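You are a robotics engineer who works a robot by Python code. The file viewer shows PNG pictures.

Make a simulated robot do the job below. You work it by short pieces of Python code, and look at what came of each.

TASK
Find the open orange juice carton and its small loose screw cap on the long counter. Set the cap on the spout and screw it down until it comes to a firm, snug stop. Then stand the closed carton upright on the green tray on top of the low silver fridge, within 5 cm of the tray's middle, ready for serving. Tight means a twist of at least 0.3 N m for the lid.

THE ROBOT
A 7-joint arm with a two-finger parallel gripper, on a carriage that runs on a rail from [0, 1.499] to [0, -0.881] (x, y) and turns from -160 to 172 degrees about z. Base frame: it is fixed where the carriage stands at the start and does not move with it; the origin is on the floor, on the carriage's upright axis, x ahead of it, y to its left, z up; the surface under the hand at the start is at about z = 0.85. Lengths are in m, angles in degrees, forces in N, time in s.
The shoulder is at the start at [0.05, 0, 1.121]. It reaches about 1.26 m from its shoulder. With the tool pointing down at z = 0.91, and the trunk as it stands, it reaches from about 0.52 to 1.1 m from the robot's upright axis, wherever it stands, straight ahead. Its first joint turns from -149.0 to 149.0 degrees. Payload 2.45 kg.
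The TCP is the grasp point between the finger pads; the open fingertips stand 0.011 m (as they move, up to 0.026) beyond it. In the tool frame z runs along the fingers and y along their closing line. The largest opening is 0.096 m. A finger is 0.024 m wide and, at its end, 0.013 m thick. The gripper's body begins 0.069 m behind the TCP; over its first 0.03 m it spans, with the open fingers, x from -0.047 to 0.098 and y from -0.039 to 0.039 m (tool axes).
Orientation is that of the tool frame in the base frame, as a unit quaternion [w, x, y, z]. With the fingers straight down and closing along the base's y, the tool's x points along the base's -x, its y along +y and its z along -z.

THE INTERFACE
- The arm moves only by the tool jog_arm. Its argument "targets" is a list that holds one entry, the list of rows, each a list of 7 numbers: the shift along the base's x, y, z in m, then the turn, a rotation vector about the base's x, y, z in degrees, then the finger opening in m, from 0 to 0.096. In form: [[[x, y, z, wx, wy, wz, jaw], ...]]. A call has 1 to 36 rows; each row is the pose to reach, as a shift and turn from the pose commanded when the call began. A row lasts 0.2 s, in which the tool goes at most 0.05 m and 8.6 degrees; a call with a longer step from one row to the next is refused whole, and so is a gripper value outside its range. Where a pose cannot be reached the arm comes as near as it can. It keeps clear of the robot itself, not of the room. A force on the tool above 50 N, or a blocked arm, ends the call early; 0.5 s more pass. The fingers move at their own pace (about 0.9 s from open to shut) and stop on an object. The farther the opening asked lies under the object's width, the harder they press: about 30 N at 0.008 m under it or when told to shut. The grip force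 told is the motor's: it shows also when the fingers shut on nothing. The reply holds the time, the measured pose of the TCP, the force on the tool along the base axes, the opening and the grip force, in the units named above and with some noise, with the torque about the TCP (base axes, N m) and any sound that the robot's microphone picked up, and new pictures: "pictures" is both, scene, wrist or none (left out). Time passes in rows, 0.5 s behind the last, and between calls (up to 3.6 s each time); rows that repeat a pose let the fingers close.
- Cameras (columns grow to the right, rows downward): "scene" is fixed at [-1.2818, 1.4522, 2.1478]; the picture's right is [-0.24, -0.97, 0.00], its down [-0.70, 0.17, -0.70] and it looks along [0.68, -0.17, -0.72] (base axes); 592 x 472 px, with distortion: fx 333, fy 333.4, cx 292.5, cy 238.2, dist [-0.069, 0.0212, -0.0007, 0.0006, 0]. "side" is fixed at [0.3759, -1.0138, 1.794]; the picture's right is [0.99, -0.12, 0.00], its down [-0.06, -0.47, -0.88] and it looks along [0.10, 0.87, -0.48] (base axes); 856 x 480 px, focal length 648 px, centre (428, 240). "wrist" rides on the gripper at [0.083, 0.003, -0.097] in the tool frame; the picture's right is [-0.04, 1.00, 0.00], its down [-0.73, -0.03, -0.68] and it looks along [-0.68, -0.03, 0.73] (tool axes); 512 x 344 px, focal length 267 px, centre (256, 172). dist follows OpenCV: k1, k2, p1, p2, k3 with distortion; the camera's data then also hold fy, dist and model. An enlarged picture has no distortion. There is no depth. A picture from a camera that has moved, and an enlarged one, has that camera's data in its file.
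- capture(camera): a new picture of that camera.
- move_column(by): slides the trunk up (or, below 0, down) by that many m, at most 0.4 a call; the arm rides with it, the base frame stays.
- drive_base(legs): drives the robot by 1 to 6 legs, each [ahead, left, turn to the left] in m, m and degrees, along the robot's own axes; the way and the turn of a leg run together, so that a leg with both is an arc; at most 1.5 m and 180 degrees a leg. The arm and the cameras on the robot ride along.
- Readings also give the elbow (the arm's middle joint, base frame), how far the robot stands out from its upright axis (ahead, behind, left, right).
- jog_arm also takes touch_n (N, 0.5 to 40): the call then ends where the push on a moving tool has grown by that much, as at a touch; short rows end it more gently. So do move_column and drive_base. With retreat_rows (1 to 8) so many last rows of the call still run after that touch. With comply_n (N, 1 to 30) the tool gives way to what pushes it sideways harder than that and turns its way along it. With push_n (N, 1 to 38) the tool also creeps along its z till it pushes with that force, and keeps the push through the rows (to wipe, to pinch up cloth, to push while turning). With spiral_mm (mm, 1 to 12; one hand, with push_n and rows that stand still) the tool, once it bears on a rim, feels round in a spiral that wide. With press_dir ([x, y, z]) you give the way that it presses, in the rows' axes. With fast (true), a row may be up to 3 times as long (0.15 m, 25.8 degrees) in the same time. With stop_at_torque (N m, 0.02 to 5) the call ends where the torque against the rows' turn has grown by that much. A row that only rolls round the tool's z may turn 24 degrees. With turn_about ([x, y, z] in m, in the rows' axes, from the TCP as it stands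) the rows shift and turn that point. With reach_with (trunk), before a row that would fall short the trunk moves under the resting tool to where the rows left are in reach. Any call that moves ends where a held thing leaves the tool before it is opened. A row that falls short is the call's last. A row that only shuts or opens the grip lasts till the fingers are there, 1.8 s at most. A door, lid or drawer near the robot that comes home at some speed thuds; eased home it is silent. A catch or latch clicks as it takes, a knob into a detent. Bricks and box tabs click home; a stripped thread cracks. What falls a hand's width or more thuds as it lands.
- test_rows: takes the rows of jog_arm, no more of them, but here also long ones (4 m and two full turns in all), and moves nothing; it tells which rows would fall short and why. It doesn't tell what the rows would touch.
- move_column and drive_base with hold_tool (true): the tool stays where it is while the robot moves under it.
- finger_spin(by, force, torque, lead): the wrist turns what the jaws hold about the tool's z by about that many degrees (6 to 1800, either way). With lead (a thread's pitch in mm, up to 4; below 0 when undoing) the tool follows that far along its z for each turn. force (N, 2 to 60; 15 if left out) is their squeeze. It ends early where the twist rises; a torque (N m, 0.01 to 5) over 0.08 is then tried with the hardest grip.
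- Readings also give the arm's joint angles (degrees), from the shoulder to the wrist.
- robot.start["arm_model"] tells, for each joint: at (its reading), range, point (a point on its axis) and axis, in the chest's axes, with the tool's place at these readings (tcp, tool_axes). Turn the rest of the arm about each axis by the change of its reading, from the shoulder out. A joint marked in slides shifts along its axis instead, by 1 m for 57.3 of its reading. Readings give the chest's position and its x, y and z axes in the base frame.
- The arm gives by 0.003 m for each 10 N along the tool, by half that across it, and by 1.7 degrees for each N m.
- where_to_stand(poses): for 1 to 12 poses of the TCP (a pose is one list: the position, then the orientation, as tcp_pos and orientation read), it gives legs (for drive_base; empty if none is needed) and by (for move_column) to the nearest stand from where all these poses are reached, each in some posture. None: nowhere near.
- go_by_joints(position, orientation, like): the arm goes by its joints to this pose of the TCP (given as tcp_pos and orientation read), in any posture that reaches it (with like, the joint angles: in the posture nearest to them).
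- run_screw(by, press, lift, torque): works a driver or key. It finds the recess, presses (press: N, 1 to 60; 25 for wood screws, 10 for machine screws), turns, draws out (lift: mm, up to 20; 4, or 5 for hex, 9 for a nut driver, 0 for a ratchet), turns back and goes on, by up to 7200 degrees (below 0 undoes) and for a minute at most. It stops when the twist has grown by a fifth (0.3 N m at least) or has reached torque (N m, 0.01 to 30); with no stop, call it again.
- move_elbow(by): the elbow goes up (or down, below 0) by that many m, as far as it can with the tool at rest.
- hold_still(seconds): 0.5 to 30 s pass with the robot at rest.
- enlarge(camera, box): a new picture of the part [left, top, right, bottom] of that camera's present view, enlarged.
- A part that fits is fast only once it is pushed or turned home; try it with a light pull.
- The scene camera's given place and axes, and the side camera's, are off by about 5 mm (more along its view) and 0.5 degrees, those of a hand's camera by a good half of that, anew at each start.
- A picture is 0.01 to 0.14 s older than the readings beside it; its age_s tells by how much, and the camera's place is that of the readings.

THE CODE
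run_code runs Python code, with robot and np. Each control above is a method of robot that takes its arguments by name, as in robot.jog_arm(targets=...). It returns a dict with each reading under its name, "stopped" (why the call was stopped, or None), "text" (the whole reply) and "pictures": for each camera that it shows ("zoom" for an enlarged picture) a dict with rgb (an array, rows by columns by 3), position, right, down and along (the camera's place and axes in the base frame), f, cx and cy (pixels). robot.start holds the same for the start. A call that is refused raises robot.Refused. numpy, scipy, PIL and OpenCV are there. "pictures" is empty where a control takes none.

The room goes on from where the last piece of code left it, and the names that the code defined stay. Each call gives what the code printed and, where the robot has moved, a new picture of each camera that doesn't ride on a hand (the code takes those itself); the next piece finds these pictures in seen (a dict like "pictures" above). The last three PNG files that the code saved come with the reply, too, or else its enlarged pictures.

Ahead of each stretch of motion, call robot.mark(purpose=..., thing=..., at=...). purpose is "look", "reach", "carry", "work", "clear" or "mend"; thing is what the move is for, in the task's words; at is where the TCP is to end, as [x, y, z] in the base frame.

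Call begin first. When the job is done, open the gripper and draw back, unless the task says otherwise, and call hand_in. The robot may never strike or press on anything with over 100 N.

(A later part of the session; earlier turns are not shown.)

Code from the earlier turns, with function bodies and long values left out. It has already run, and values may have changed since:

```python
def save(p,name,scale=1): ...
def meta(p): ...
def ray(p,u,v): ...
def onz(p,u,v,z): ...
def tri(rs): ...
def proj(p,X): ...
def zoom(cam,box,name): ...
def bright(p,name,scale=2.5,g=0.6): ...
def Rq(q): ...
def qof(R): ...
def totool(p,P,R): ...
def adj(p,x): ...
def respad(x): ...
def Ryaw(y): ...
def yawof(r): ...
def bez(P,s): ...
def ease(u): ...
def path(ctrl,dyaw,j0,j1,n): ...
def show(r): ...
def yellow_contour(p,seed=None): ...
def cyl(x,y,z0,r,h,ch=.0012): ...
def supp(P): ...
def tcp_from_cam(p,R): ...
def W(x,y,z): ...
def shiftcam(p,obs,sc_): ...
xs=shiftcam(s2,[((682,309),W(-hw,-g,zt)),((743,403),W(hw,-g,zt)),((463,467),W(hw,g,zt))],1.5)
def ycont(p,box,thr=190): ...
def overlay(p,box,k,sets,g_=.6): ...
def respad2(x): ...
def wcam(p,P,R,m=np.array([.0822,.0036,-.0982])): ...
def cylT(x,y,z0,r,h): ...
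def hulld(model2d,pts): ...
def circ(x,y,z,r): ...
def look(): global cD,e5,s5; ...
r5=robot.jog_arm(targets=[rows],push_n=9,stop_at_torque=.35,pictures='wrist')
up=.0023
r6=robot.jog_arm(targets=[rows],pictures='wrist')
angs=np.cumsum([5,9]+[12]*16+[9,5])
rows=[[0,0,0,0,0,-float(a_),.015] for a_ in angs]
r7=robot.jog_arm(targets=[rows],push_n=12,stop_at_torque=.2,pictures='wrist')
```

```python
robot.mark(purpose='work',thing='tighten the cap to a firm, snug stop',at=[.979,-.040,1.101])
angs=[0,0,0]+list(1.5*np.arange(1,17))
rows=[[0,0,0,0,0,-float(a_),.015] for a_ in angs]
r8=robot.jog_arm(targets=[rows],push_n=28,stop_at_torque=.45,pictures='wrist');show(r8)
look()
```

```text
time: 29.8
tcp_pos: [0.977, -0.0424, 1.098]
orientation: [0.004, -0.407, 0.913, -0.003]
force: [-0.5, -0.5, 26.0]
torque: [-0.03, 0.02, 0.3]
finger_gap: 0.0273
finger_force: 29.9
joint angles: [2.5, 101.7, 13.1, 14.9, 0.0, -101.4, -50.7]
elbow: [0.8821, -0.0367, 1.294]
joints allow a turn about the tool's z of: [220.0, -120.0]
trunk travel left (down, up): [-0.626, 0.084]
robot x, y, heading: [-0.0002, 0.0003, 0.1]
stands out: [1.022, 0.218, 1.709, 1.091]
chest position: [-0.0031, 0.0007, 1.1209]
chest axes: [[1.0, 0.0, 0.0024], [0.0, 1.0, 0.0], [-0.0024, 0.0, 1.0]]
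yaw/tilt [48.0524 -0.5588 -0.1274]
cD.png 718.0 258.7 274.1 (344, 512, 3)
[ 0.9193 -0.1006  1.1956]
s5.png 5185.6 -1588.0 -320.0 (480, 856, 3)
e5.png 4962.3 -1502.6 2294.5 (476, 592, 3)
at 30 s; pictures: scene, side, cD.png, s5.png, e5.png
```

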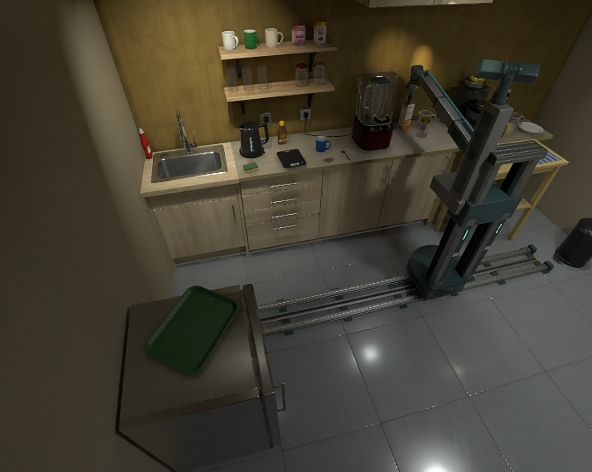

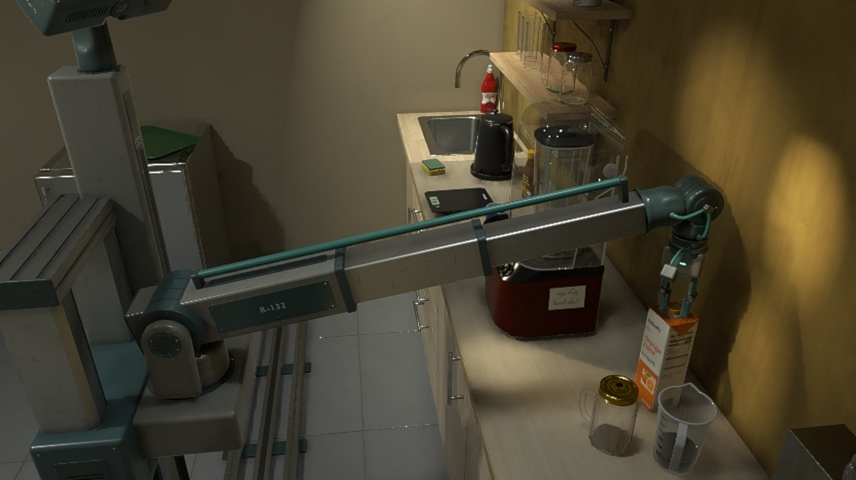

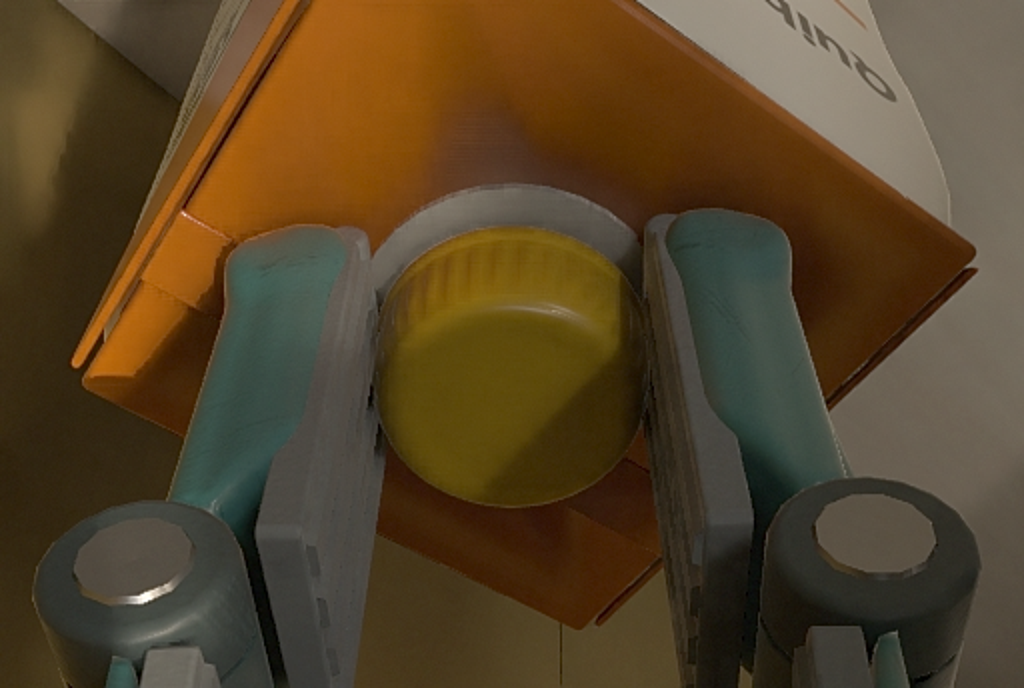

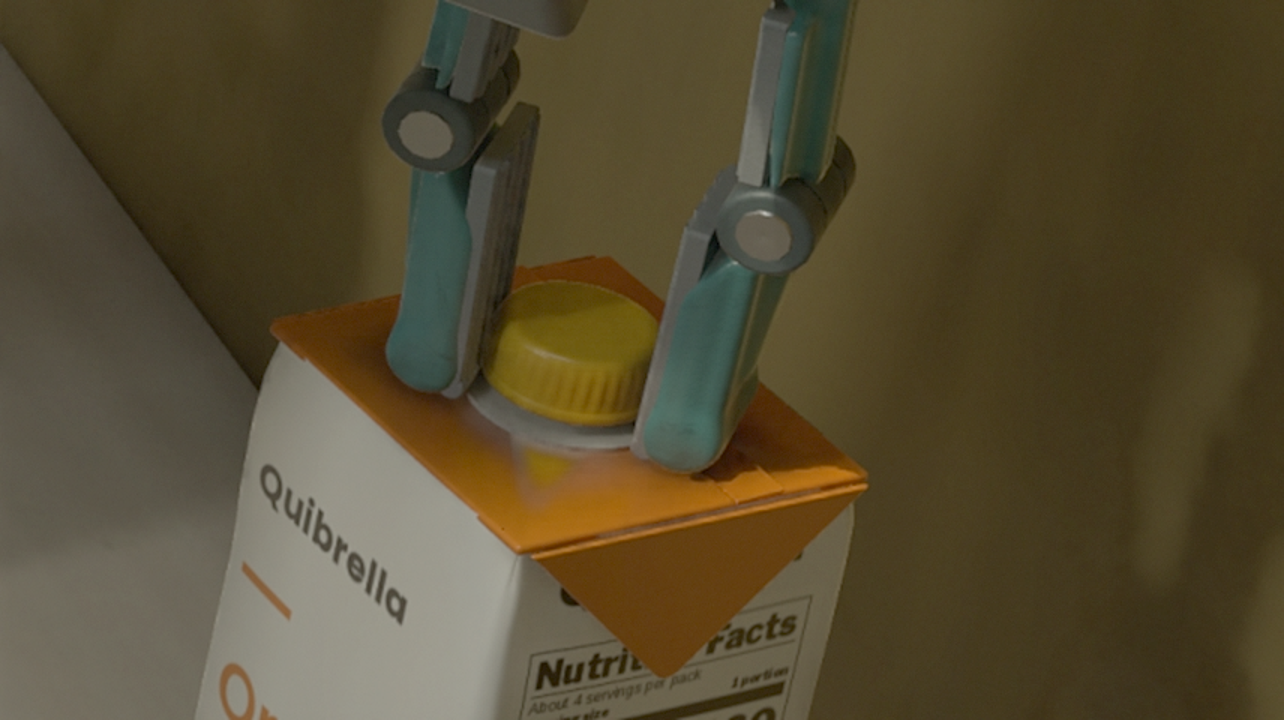

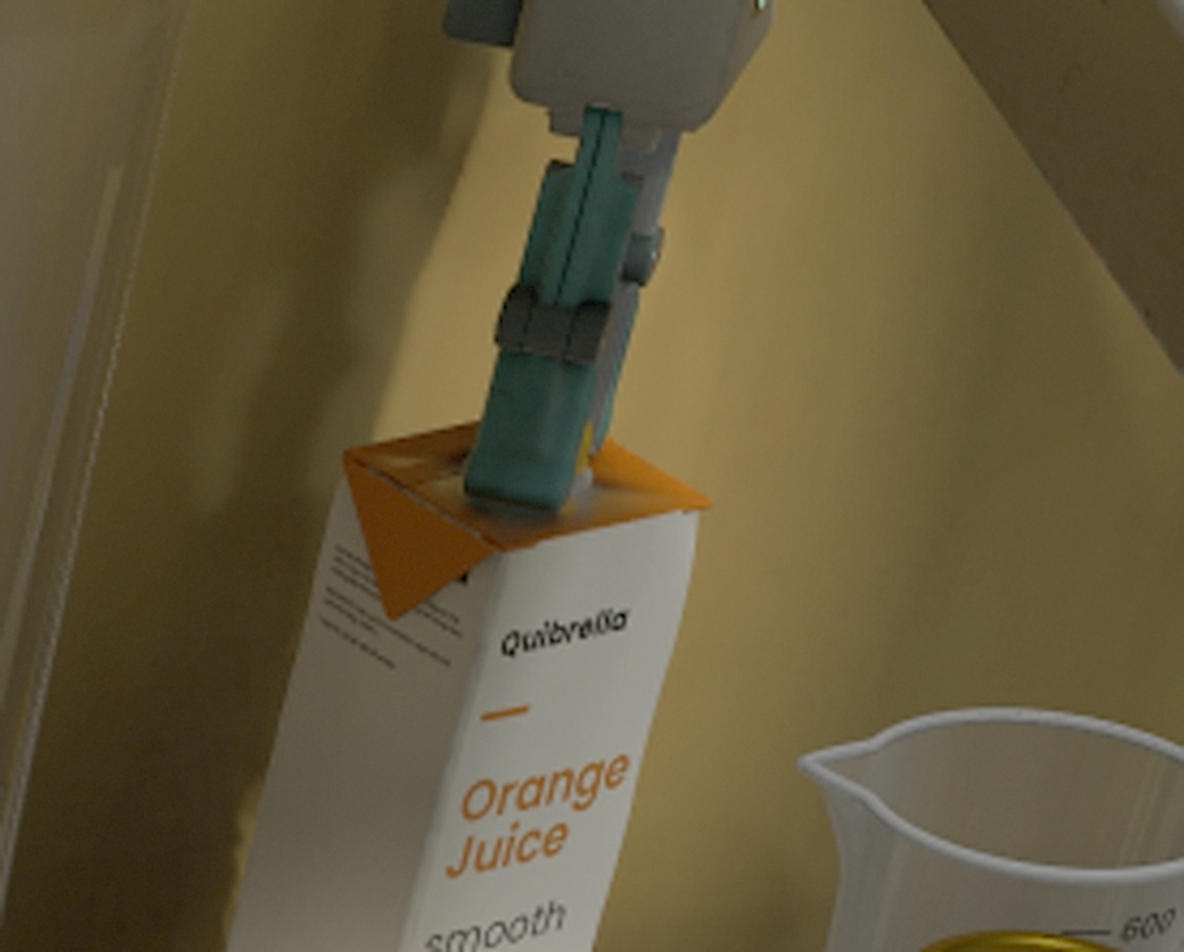

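```python
s6=zoom('side',[658,298,696,320],'s6.png');bright(s6,'s6.png',1.5,.6)
c6=zoom('wrist',[205,95,305,165],'c6.png');bright(c6,'c6.png',2.5,.7)
sl=zoom('scene',[425,70,510,150],'sl.png');bright(sl,'sl.png',2,.5)
s5a=adj(s5,xs)
def cyaw(A,B,C):
    A,B,C=[onz(s5a,p[0]/1.5,p[1]/1.5,1.0711) for p in(A,B,C)]
    return np.degrees(np.arctan2(*(A-B)[[1,0]]))-90,np.degrees(np.arctan2(*(C-B)[[1,0]])),(A+C)/2,np.linalg.norm(A-B),np.linalg.norm(C-B)
print(cyaw((272,345),(577,557),(876,448)));print(cyaw((276,336),(553,557),(878,465)));print(cyaw((271,326),(519,551),(868,479)))
```

```text
s6.png 10371.1 -3556.0 -864.0 (480, 856, 3)
c6.png 1313.0 260.9 378.4 (344, 512, 3)
sl.png 1864.0 -712.3 975.9 (476, 592, 3)
(np.float64(20.62473408926391), np.float64(20.2118921687214), array([ 0.9772, -0.0399,  1.0711]), np.float64(0.06569542841275905), np.float64(0.06498231155686329))
(np.float64(15.555852757000295), np.float64(15.611054861973049), array([ 0.9771, -0.041 ,  1.0711]), np.float64(0.06585789915402122), np.float64(0.06517423707108781))
(np.float64(11.171527827444052), np.float64(10.595072861404736), array([ 0.9756, -0.0413,  1.0711]), np.float64(0.06540507863072947), np.float64(0.065028552231859))
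at 30 s; pictures: s6.png, c6.png, sl.png
```

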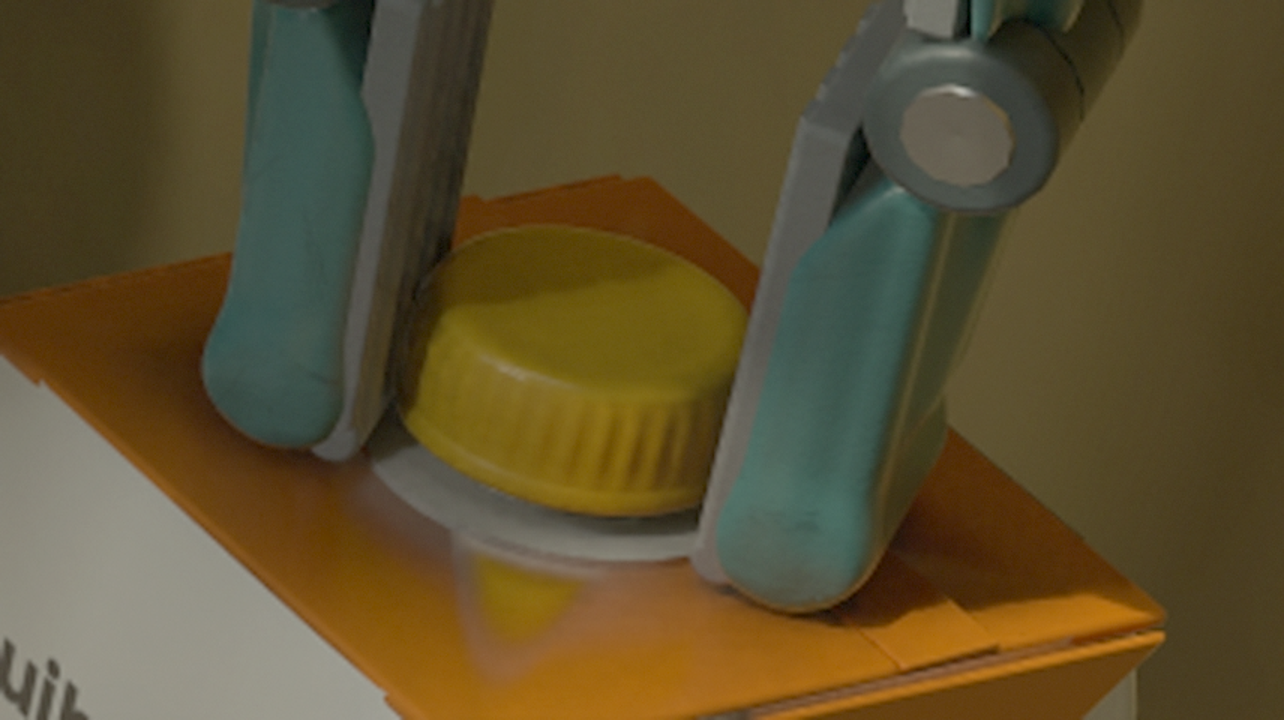

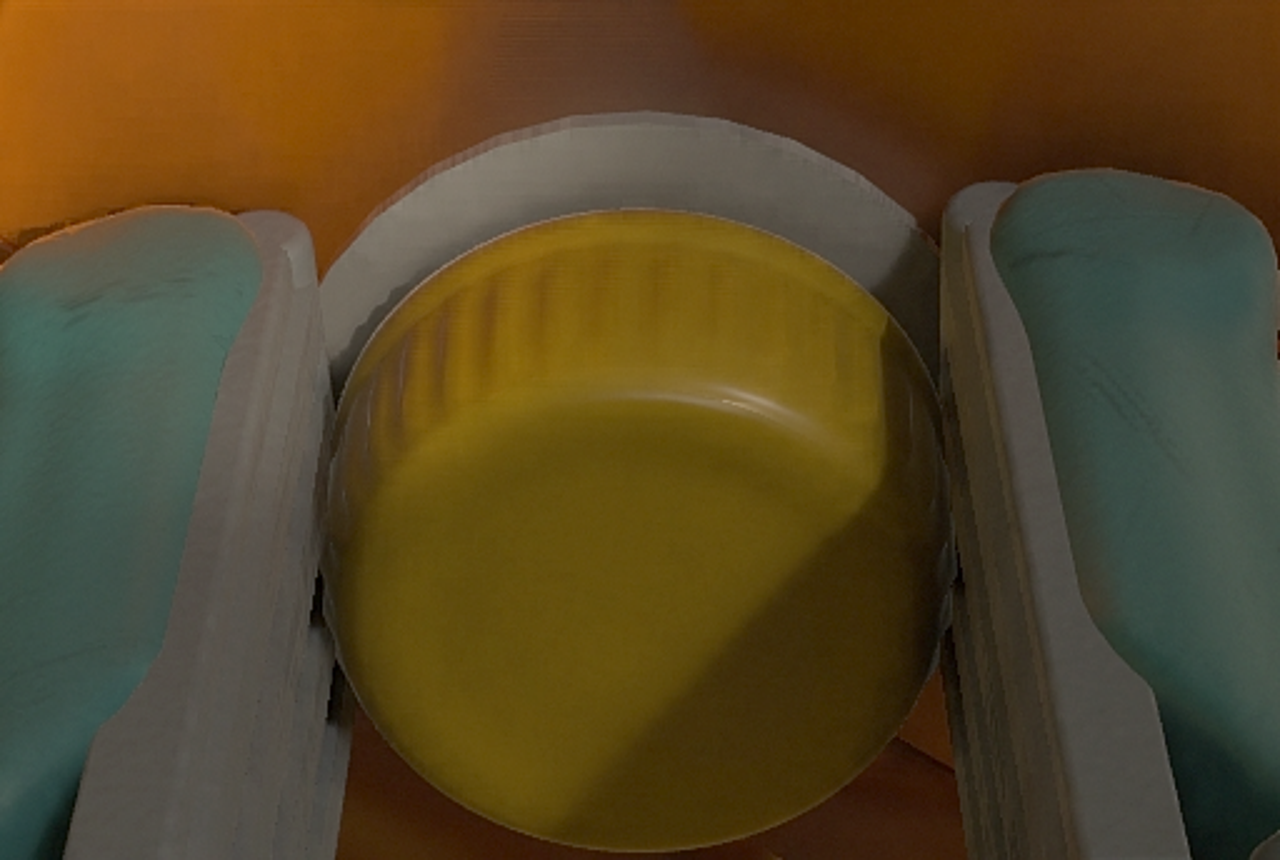

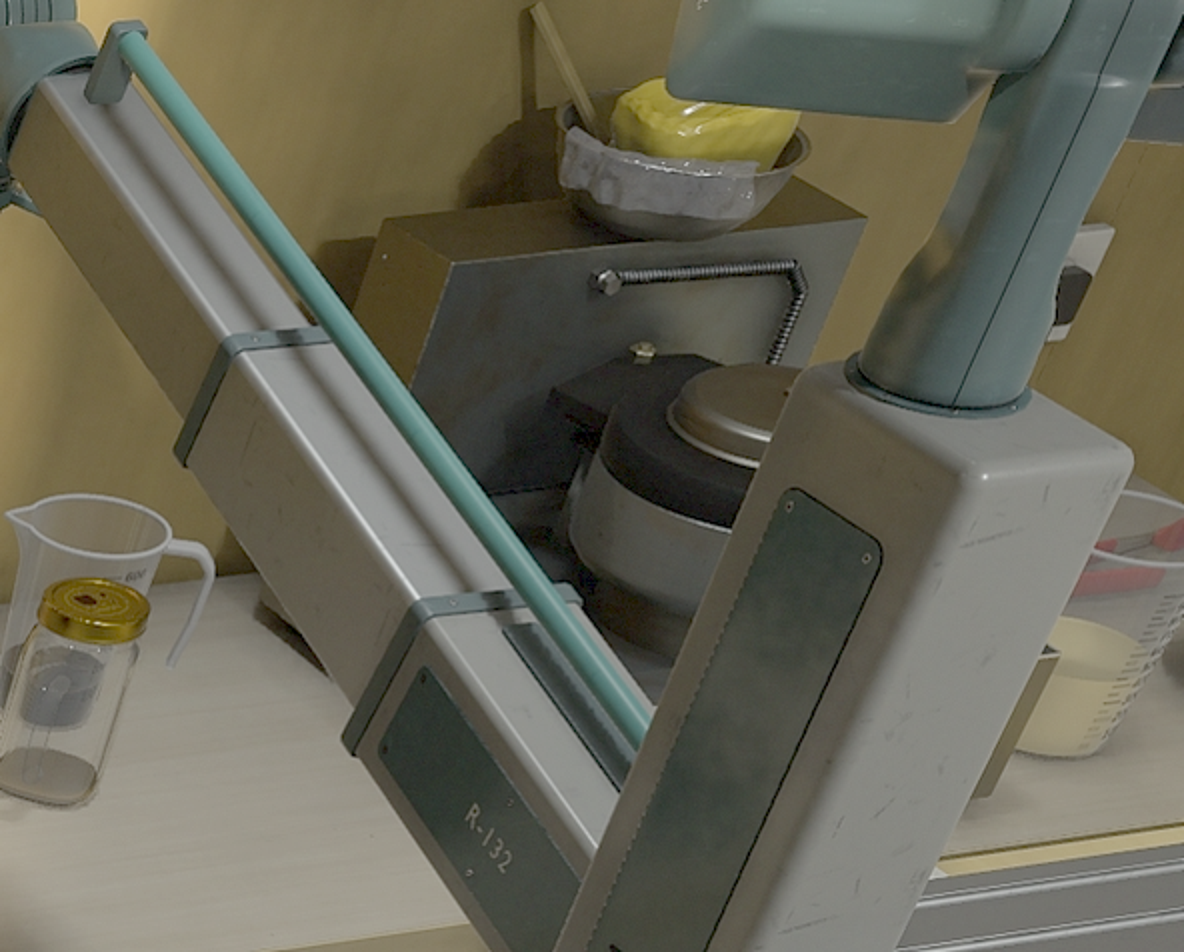

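```python
robot.mark(purpose='work',thing='tighten the cap to a firm, snug stop',at=[.977,-.041,1.1025])
rows=[[0,0,.005,0,0,0,.015],[0,0,.009,0,0,0,.015],[0,0,.009,0,0,0,.036],[-.001,0,.0155,0,0,0,.036]]
r9=robot.jog_arm(targets=[rows],pictures='wrist');show(r9)
hist={}
def look2(k):
    global s5
    c6=zoom('wrist',[205,90,305,160],'c6.png');bright(c6,'c6.png',2.5,.7);print(c6['position'])
    s6=zoom('side',[658,298,696,320],'s6.png');bright(s6,'s6.png',1.5,.6)
    s5=zoom('side',[640,280,720,340],'s5.png');bright(s5,'s5.png',1.5,.6)
    hist[k]=(c6,s6,s5)
hist[8]=(c6,s6,s5)
look2(9)
```

```text
time: 31.5
tcp_pos: [0.9794, -0.0401, 1.1011]
orientation: [0.002, -0.402, 0.916, -0.001]
force: [0.3, -0.3, 0.7]
torque: [-0.01, 0.03, 0.01]
finger_gap: 0.0359
finger_force: 0.0
joint angles: [2.5, 101.9, 13.1, 14.9, 0.0, -101.7, -49.9]
elbow: [0.8795, -0.0342, 1.2972]
joints allow a turn about the tool's z of: [220.0, -120.0]
trunk travel left (down, up): [-0.626, 0.084]
robot x, y, heading: [-0.0002, 0.0003, 0.1]
stands out: [1.024, 0.218, 1.709, 1.091]
chest position: [-0.0009, 0.0005, 1.1208]
chest axes: [[1.0, 0.0001, 0.0002], [-0.0001, 1.0, 0.0], [-0.0002, 0.0, 1.0]]
yaw/tilt [47.3899 -0.2558 -0.0128]
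c6.png 1313.0 260.9 403.0 (344, 512, 3)
[ 0.92   -0.0987  1.1986]
s6.png 10371.1 -3556.0 -864.0 (480, 856, 3)
s5.png 5185.6 -1588.0 -320.0 (480, 856, 3)
at 31 s; pictures: scene, side, c6.png, s6.png, s5.png
```

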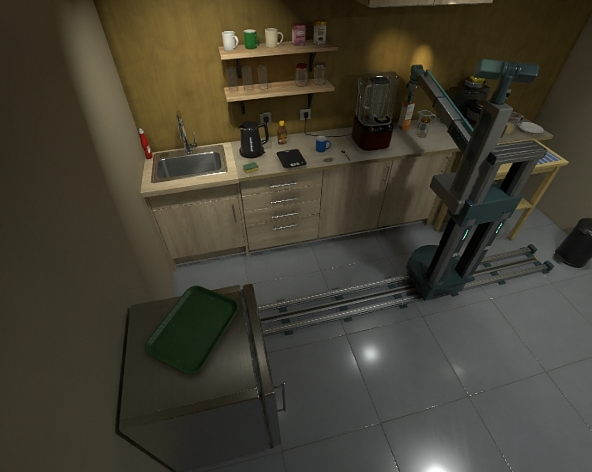

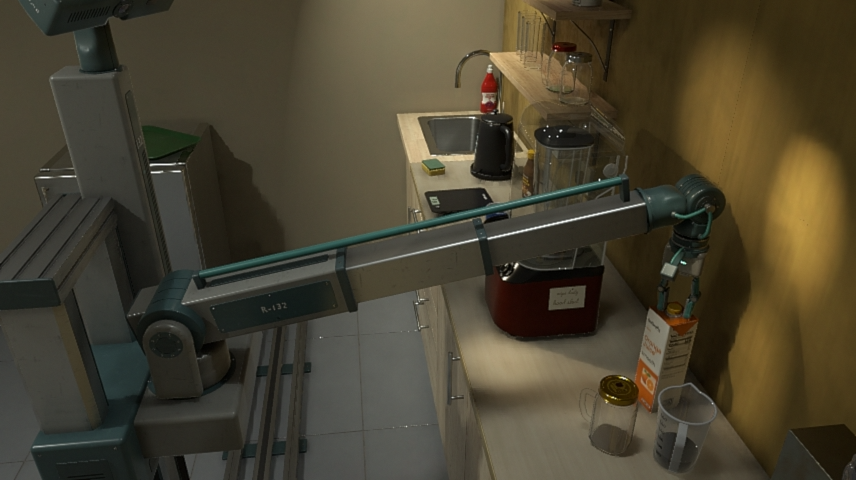

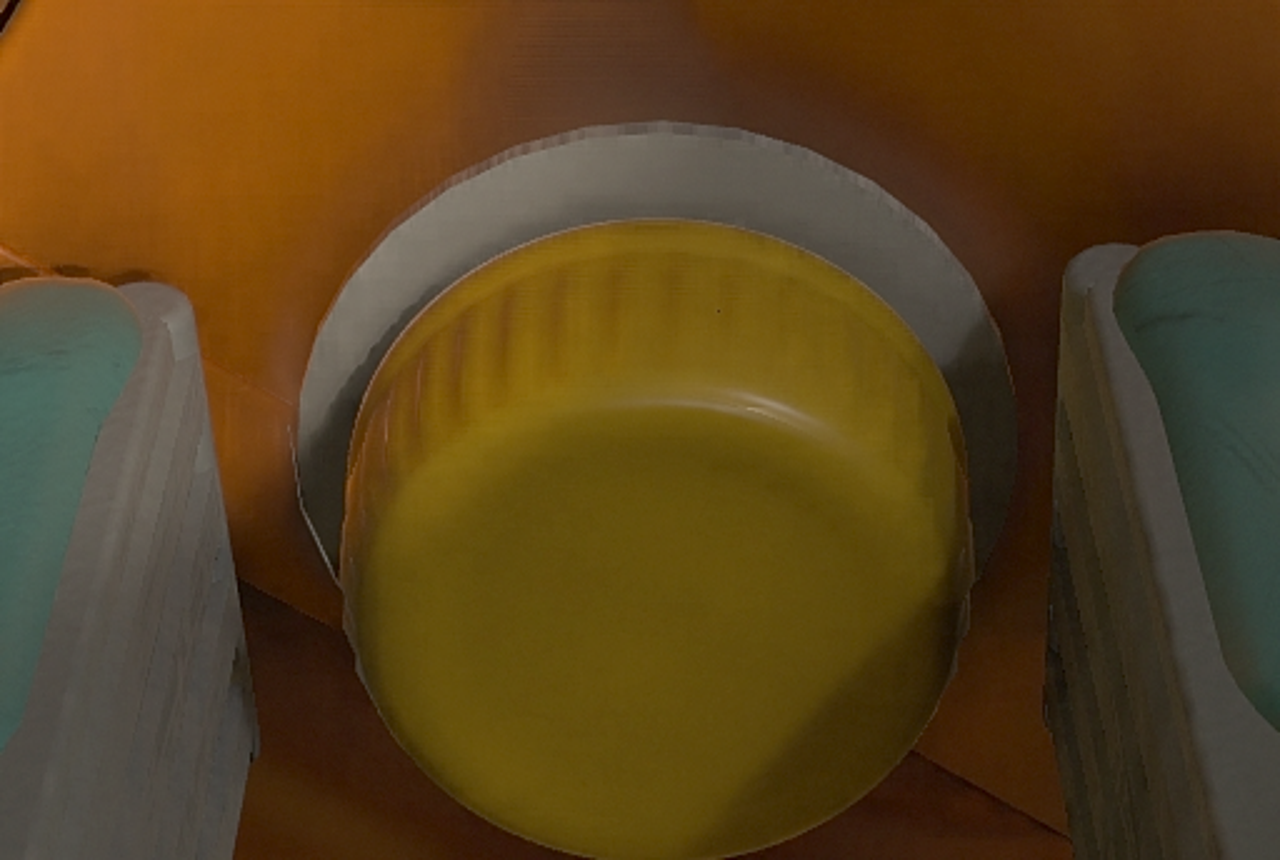

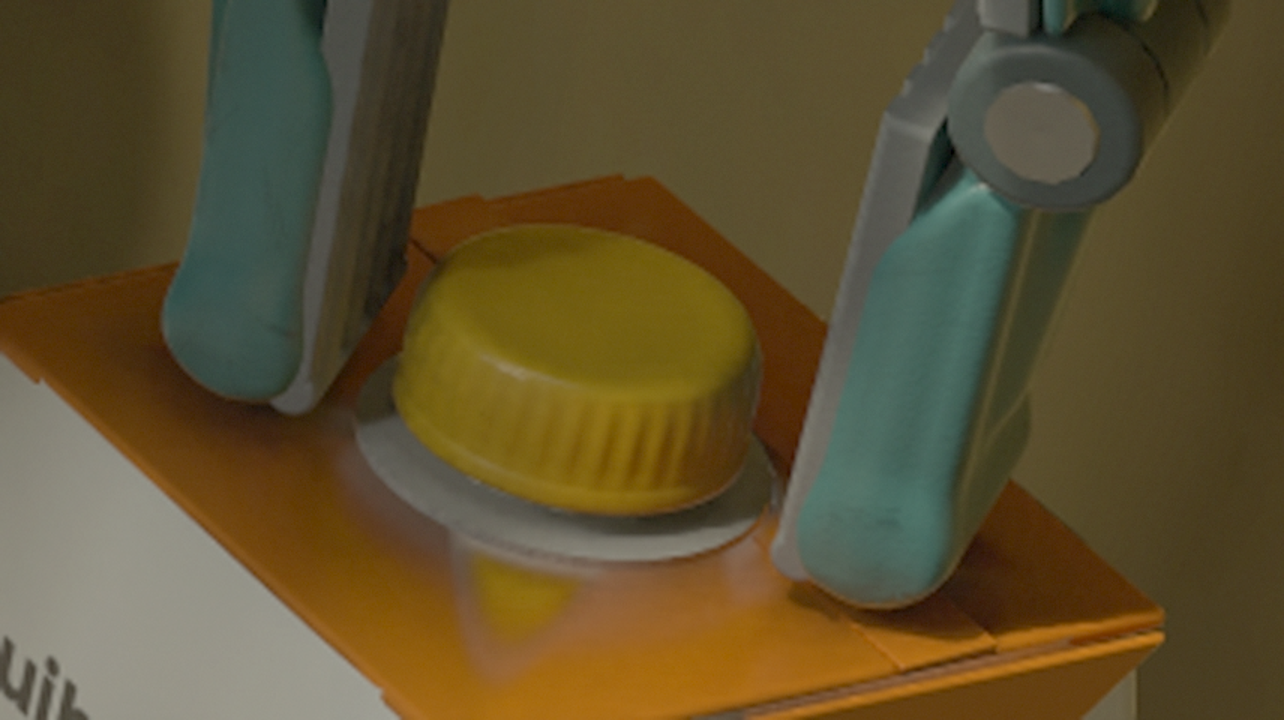

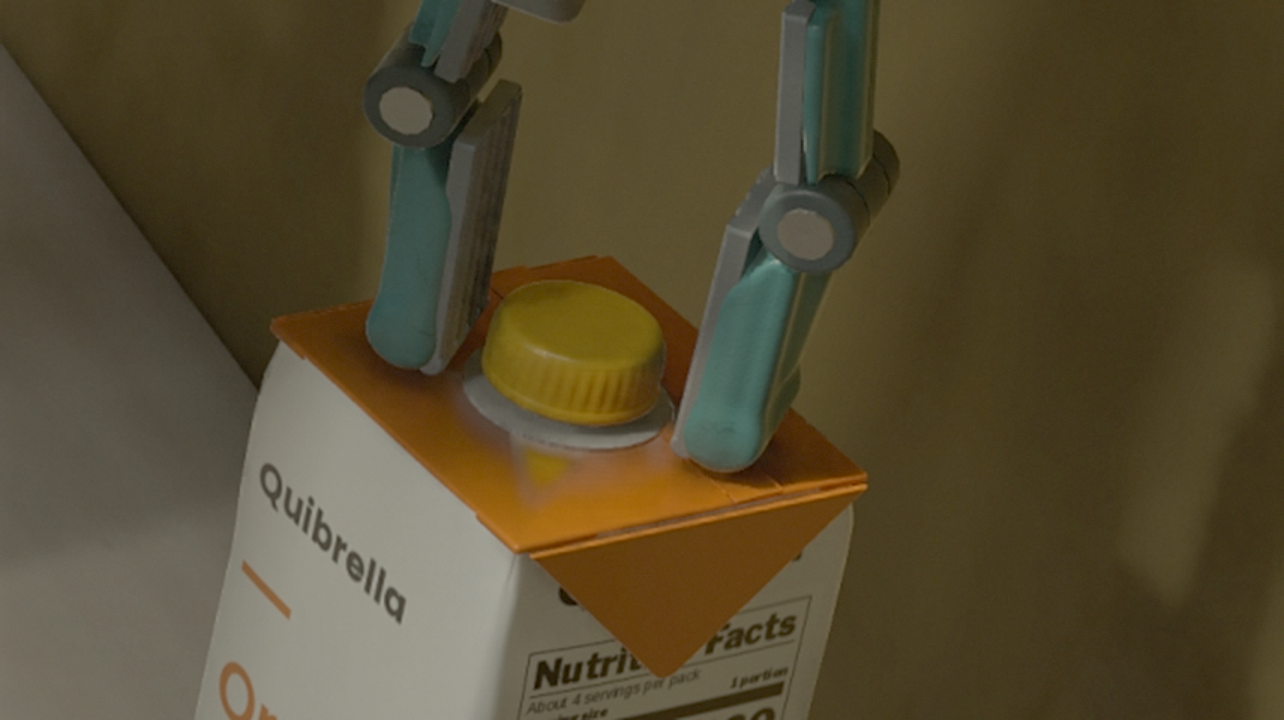

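```python
robot.mark(purpose='work',thing='tighten the cap to a firm, snug stop',at=[.977,-.040,1.1025])
rows=[[-.0008,.0003,.002,0,0,0,.036],[-.0008,.0003,.002,0,0,0,0.0]]
r10=robot.jog_arm(targets=[rows],pictures='none');show(r10)
look2(10)
rows=[[0,0,0,0,0,-float(a_),0.0] for a_ in [0,0,0,2,4.5,7,9.5,12]]
r11=robot.jog_arm(targets=[rows],push_n=31,stop_at_torque=.38,pictures='none');show(r11)
look2(11)
def pair(k1,k2,i,name,sc_=1.5):
    im=np.vstack([hist[k1][i]['rgb'],hist[k2][i]['rgb']]);bright({'rgb':im},name,sc_,.65)
pair(10,11,0,'c6.png',2);pair(10,11,1,'s6.png',1.2);pair(10,11,2,'s5.png',1.5)
```

```text
time: 32.3
tcp_pos: [0.9775, -0.041, 1.1035]
orientation: [0.002, -0.402, 0.916, -0.001]
force: [0.0, 0.0, 0.4]
torque: [0.04, -0.01, 0.0]
finger_gap: 0.0273
finger_force: 30.6
joint angles: [2.5, 102.1, 13.1, 14.9, 0.0, -101.8, -49.9]
elbow: [0.8775, -0.0344, 1.2971]
joints allow a turn about the tool's z of: [220.0, -120.0]
trunk travel left (down, up): [-0.626, 0.084]
robot x, y, heading: [-0.0002, 0.0003, 0.1]
stands out: [1.023, 0.219, 1.709, 1.091]
chest position: [-0.0007, 0.0005, 1.1209]
chest axes: [[1.0, 0.0, 0.0], [0.0, 1.0, 0.0], [0.0, 0.0, 1.0]]
yaw/tilt [47.3899 -0.2558 -0.0128]
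c6.png 1313.0 260.9 403.0 (344, 512, 3)
[ 0.9182 -0.0981  1.1998]
s6.png 10371.1 -3556.0 -864.0 (480, 856, 3)
s5.png 5185.6 -1588.0 -320.0 (480, 856, 3)
time: 35.2
tcp_pos: [0.9766, -0.0408, 1.1006]
orientation: [0.006, -0.31, 0.951, -0.002]
force: [4.0, 0.2, 30.0]
torque: [0.01, -0.05, 0.28]
finger_gap: 0.0267
finger_force: 29.6
joint angles: [2.5, 101.8, 13.1, 14.9, 0.1, -101.2, -38.5]
elbow: [0.8793, -0.0373, 1.2969]
joints allow a turn about the tool's z of: [210.0, -130.0]
trunk travel left (down, up): [-0.626, 0.084]
robot x, y, heading: [-0.0002, 0.0003, 0.1]
stands out: [1.024, 0.218, 1.709, 1.091]
chest position: [-0.0029, 0.0004, 1.121]
chest axes: [[1.0, 0.0, 0.0023], [0.0, 1.0, -0.0001], [-0.0023, 0.0001, 1.0]]
yaw/tilt [36.1091 -0.7245 -0.0048]
c6.png 1313.0 260.9 403.0 (344, 512, 3)
[ 0.9067 -0.0861  1.1975]
s6.png 10371.1 -3556.0 -864.0 (480, 856, 3)
s5.png 5185.6 -1588.0 -320.0 (480, 856, 3)
at 35 s; pictures: scene, side, c6.png, s6.png, s5.png
```

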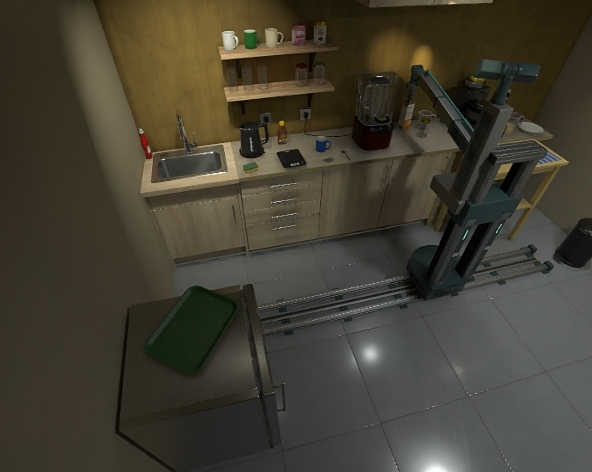

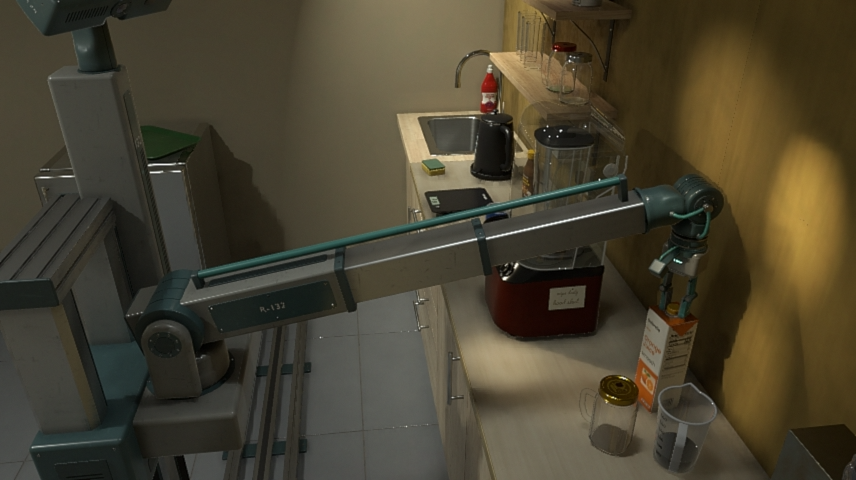

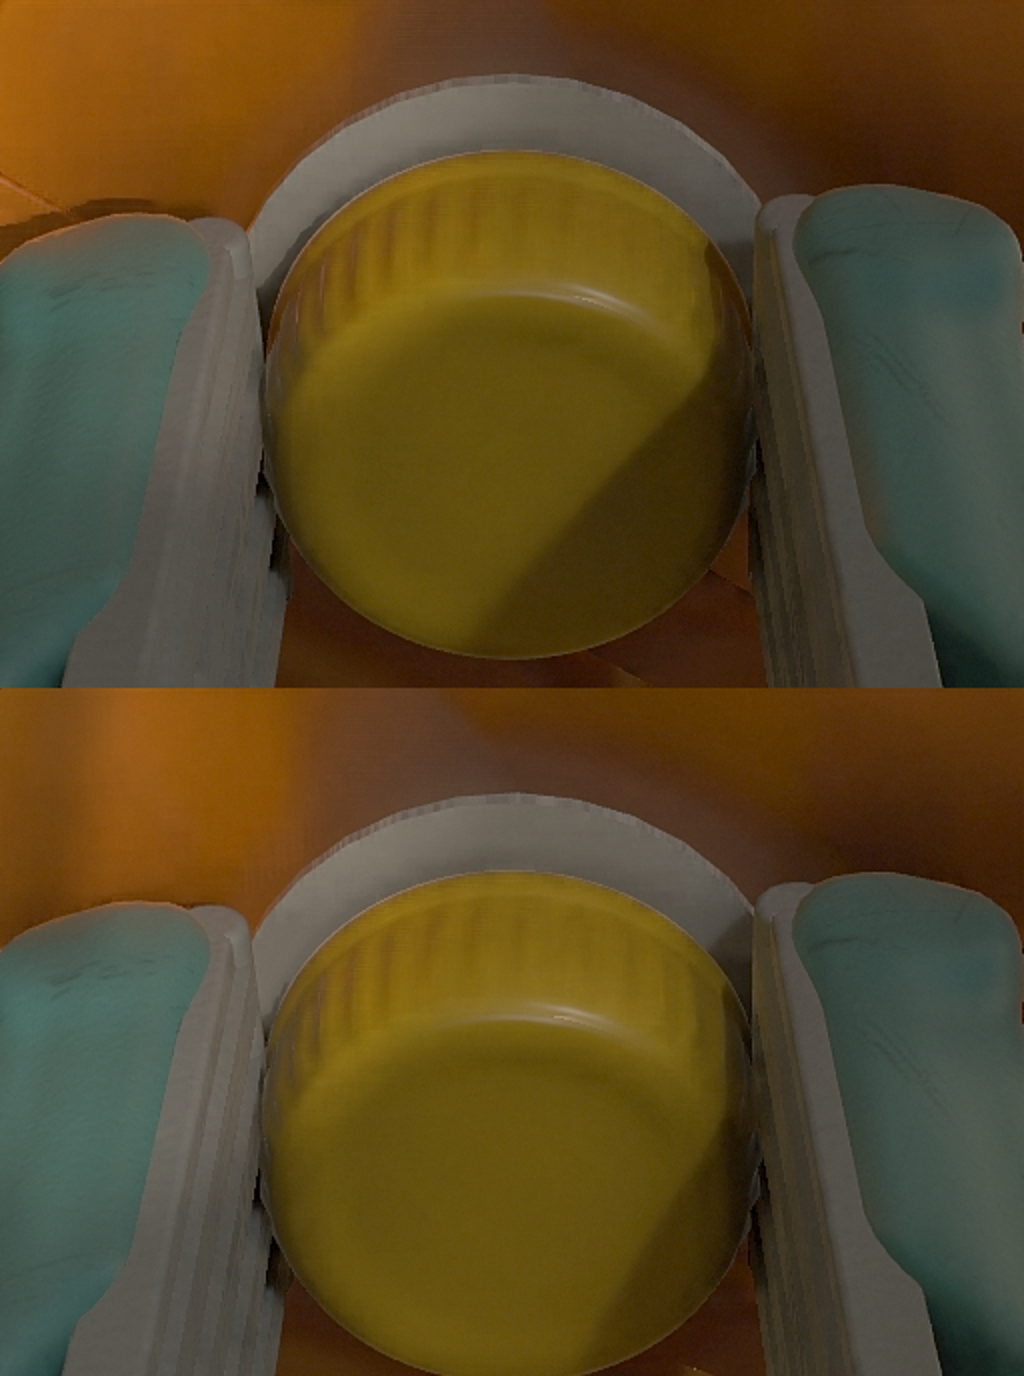

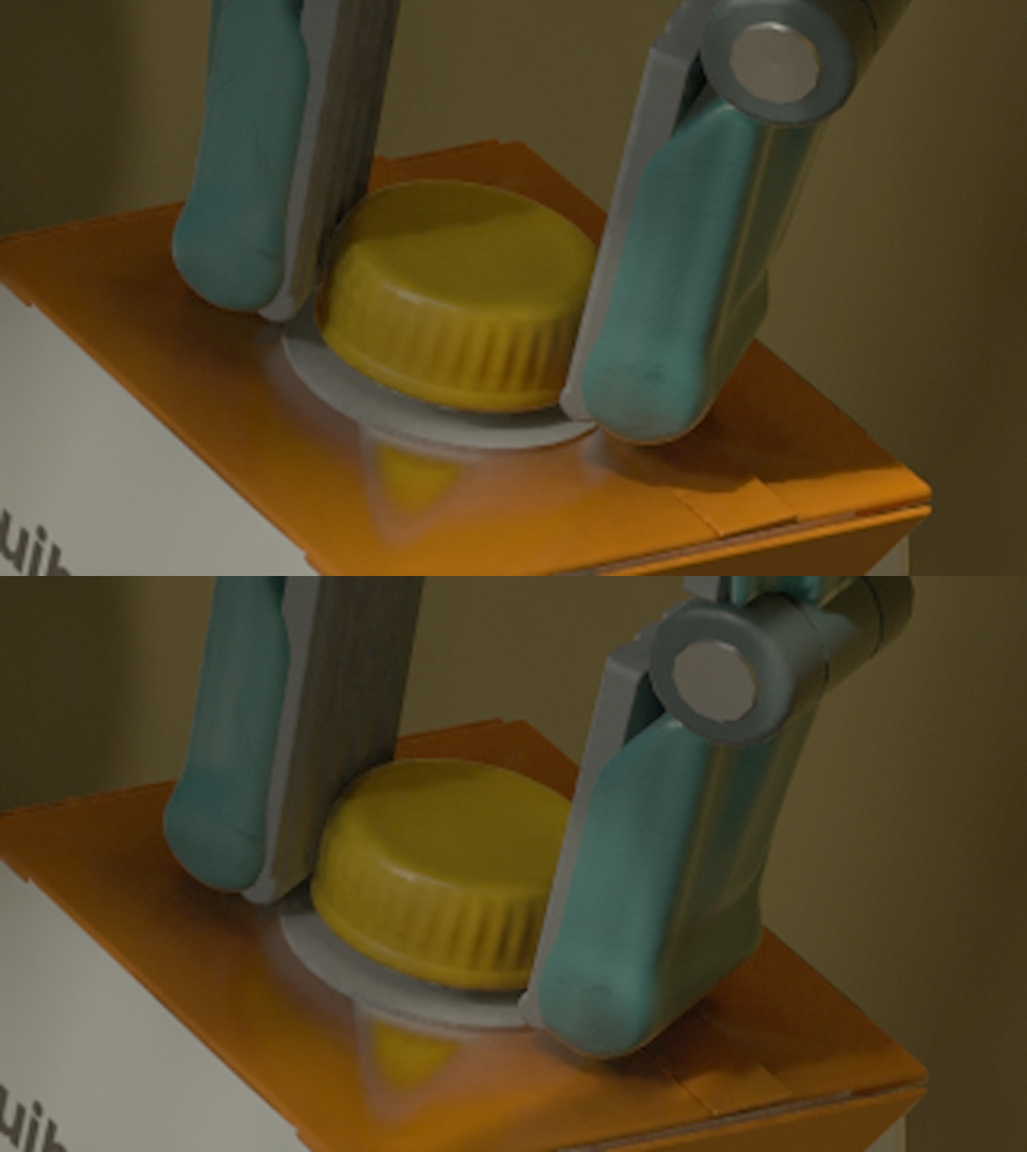

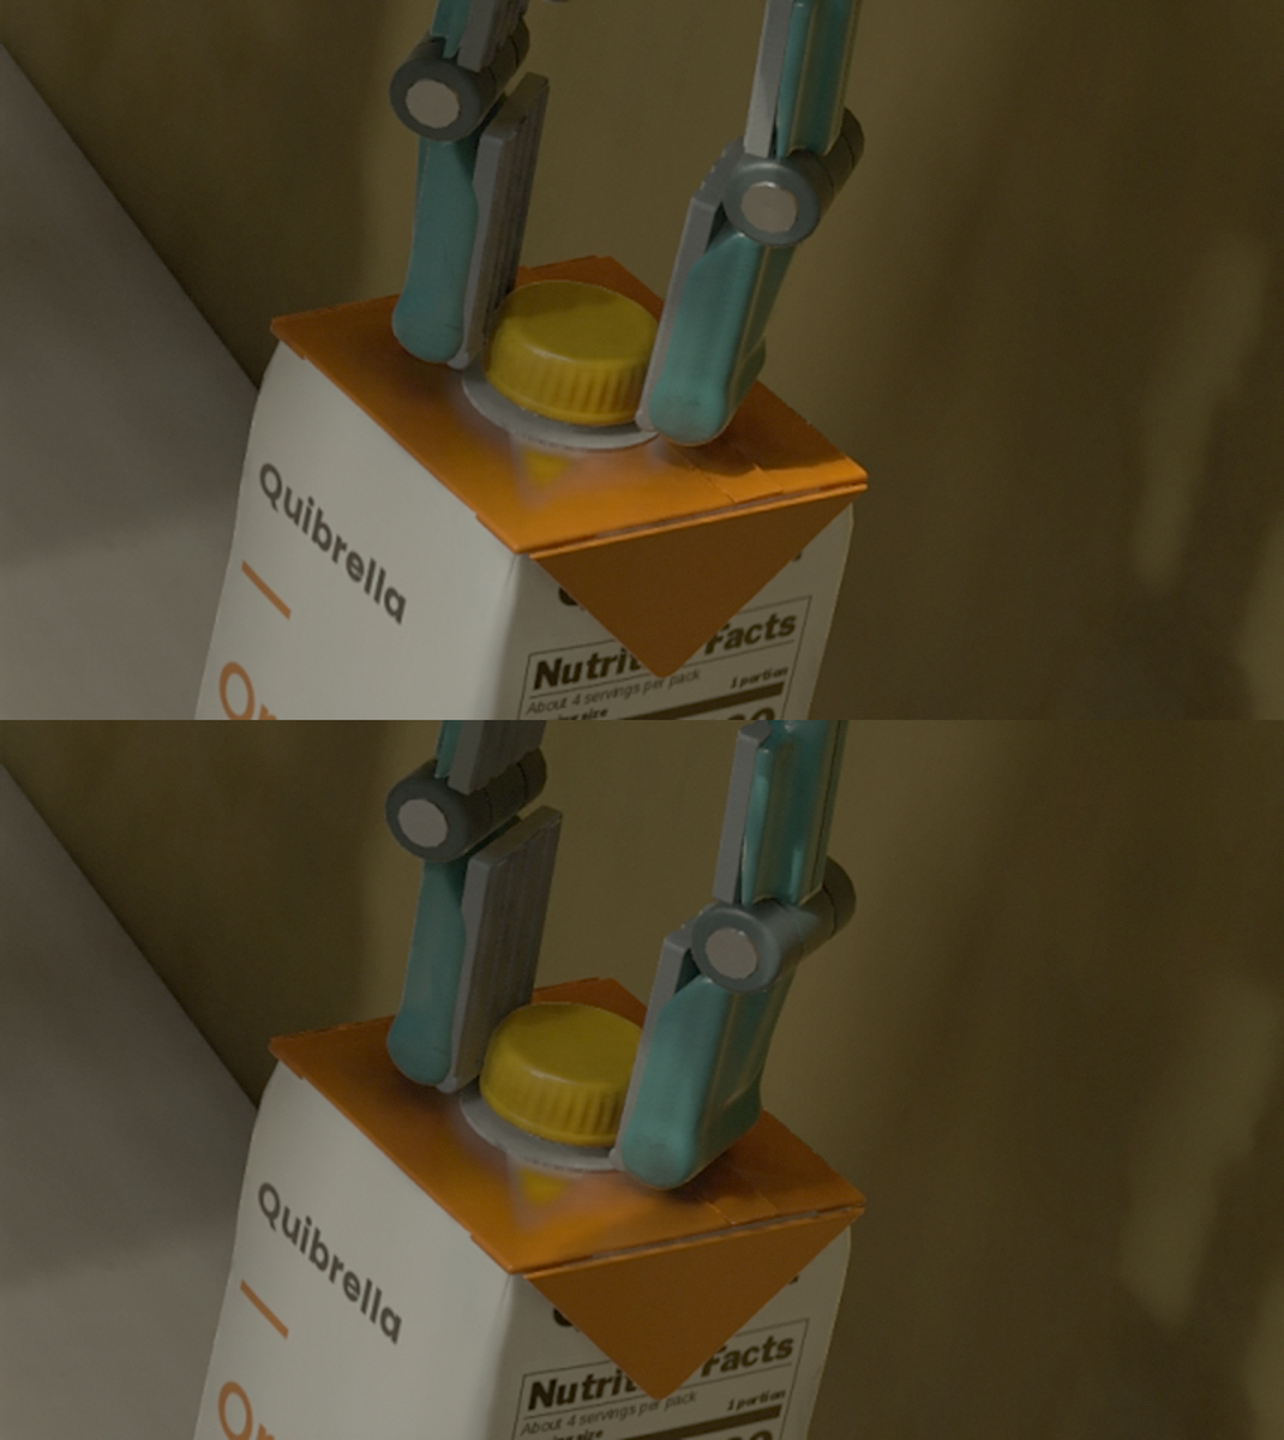

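```python
robot.mark(purpose='work',thing='tighten the cap to a firm, snug stop',at=[.977,-.040,1.100])
rows=[[0,0,0,0,0,-float(a_),0.0] for a_ in [0,0,0,2,4,6]]
r12=robot.jog_arm(targets=[rows],push_n=22,pictures='none');show(r12)
look2(12)
pair(11,12,0,'c6.png',2);pair(11,12,1,'s6.png',1.2);pair(11,12,2,'s5.png',1.5)
```

```text
time: 36.8
tcp_pos: [0.9761, -0.0417, 1.1005]
orientation: [0.001, -0.259, 0.966, -0.003]
force: [-1.3, -1.1, 20.8]
torque: [-0.03, -0.06, 0.36]
finger_gap: 0.0265
finger_force: 29.7
joint angles: [2.5, 101.8, 13.1, 14.9, -0.2, -101.7, -32.6]
elbow: [0.8803, -0.033, 1.2924]
joints allow a turn about the tool's z of: [200.0, -140.0]
trunk travel left (down, up): [-0.626, 0.084]
robot x, y, heading: [-0.0002, 0.0003, 0.1]
stands out: [1.025, 0.219, 1.709, 1.091]
chest position: [-0.0025, 0.0003, 1.1209]
chest axes: [[1.0, 0.0, 0.0019], [0.0, 1.0, 0.0], [-0.0019, 0.0, 1.0]]
yaw/tilt [30.0173 -0.1997 -0.3023]
c6.png 1313.0 260.9 403.0 (344, 512, 3)
[ 0.9039 -0.0793  1.1978]
s6.png 10371.1 -3556.0 -864.0 (480, 856, 3)
s5.png 5185.6 -1588.0 -320.0 (480, 856, 3)
at 37 s; pictures: scene, side, c6.png, s6.png, s5.png
```

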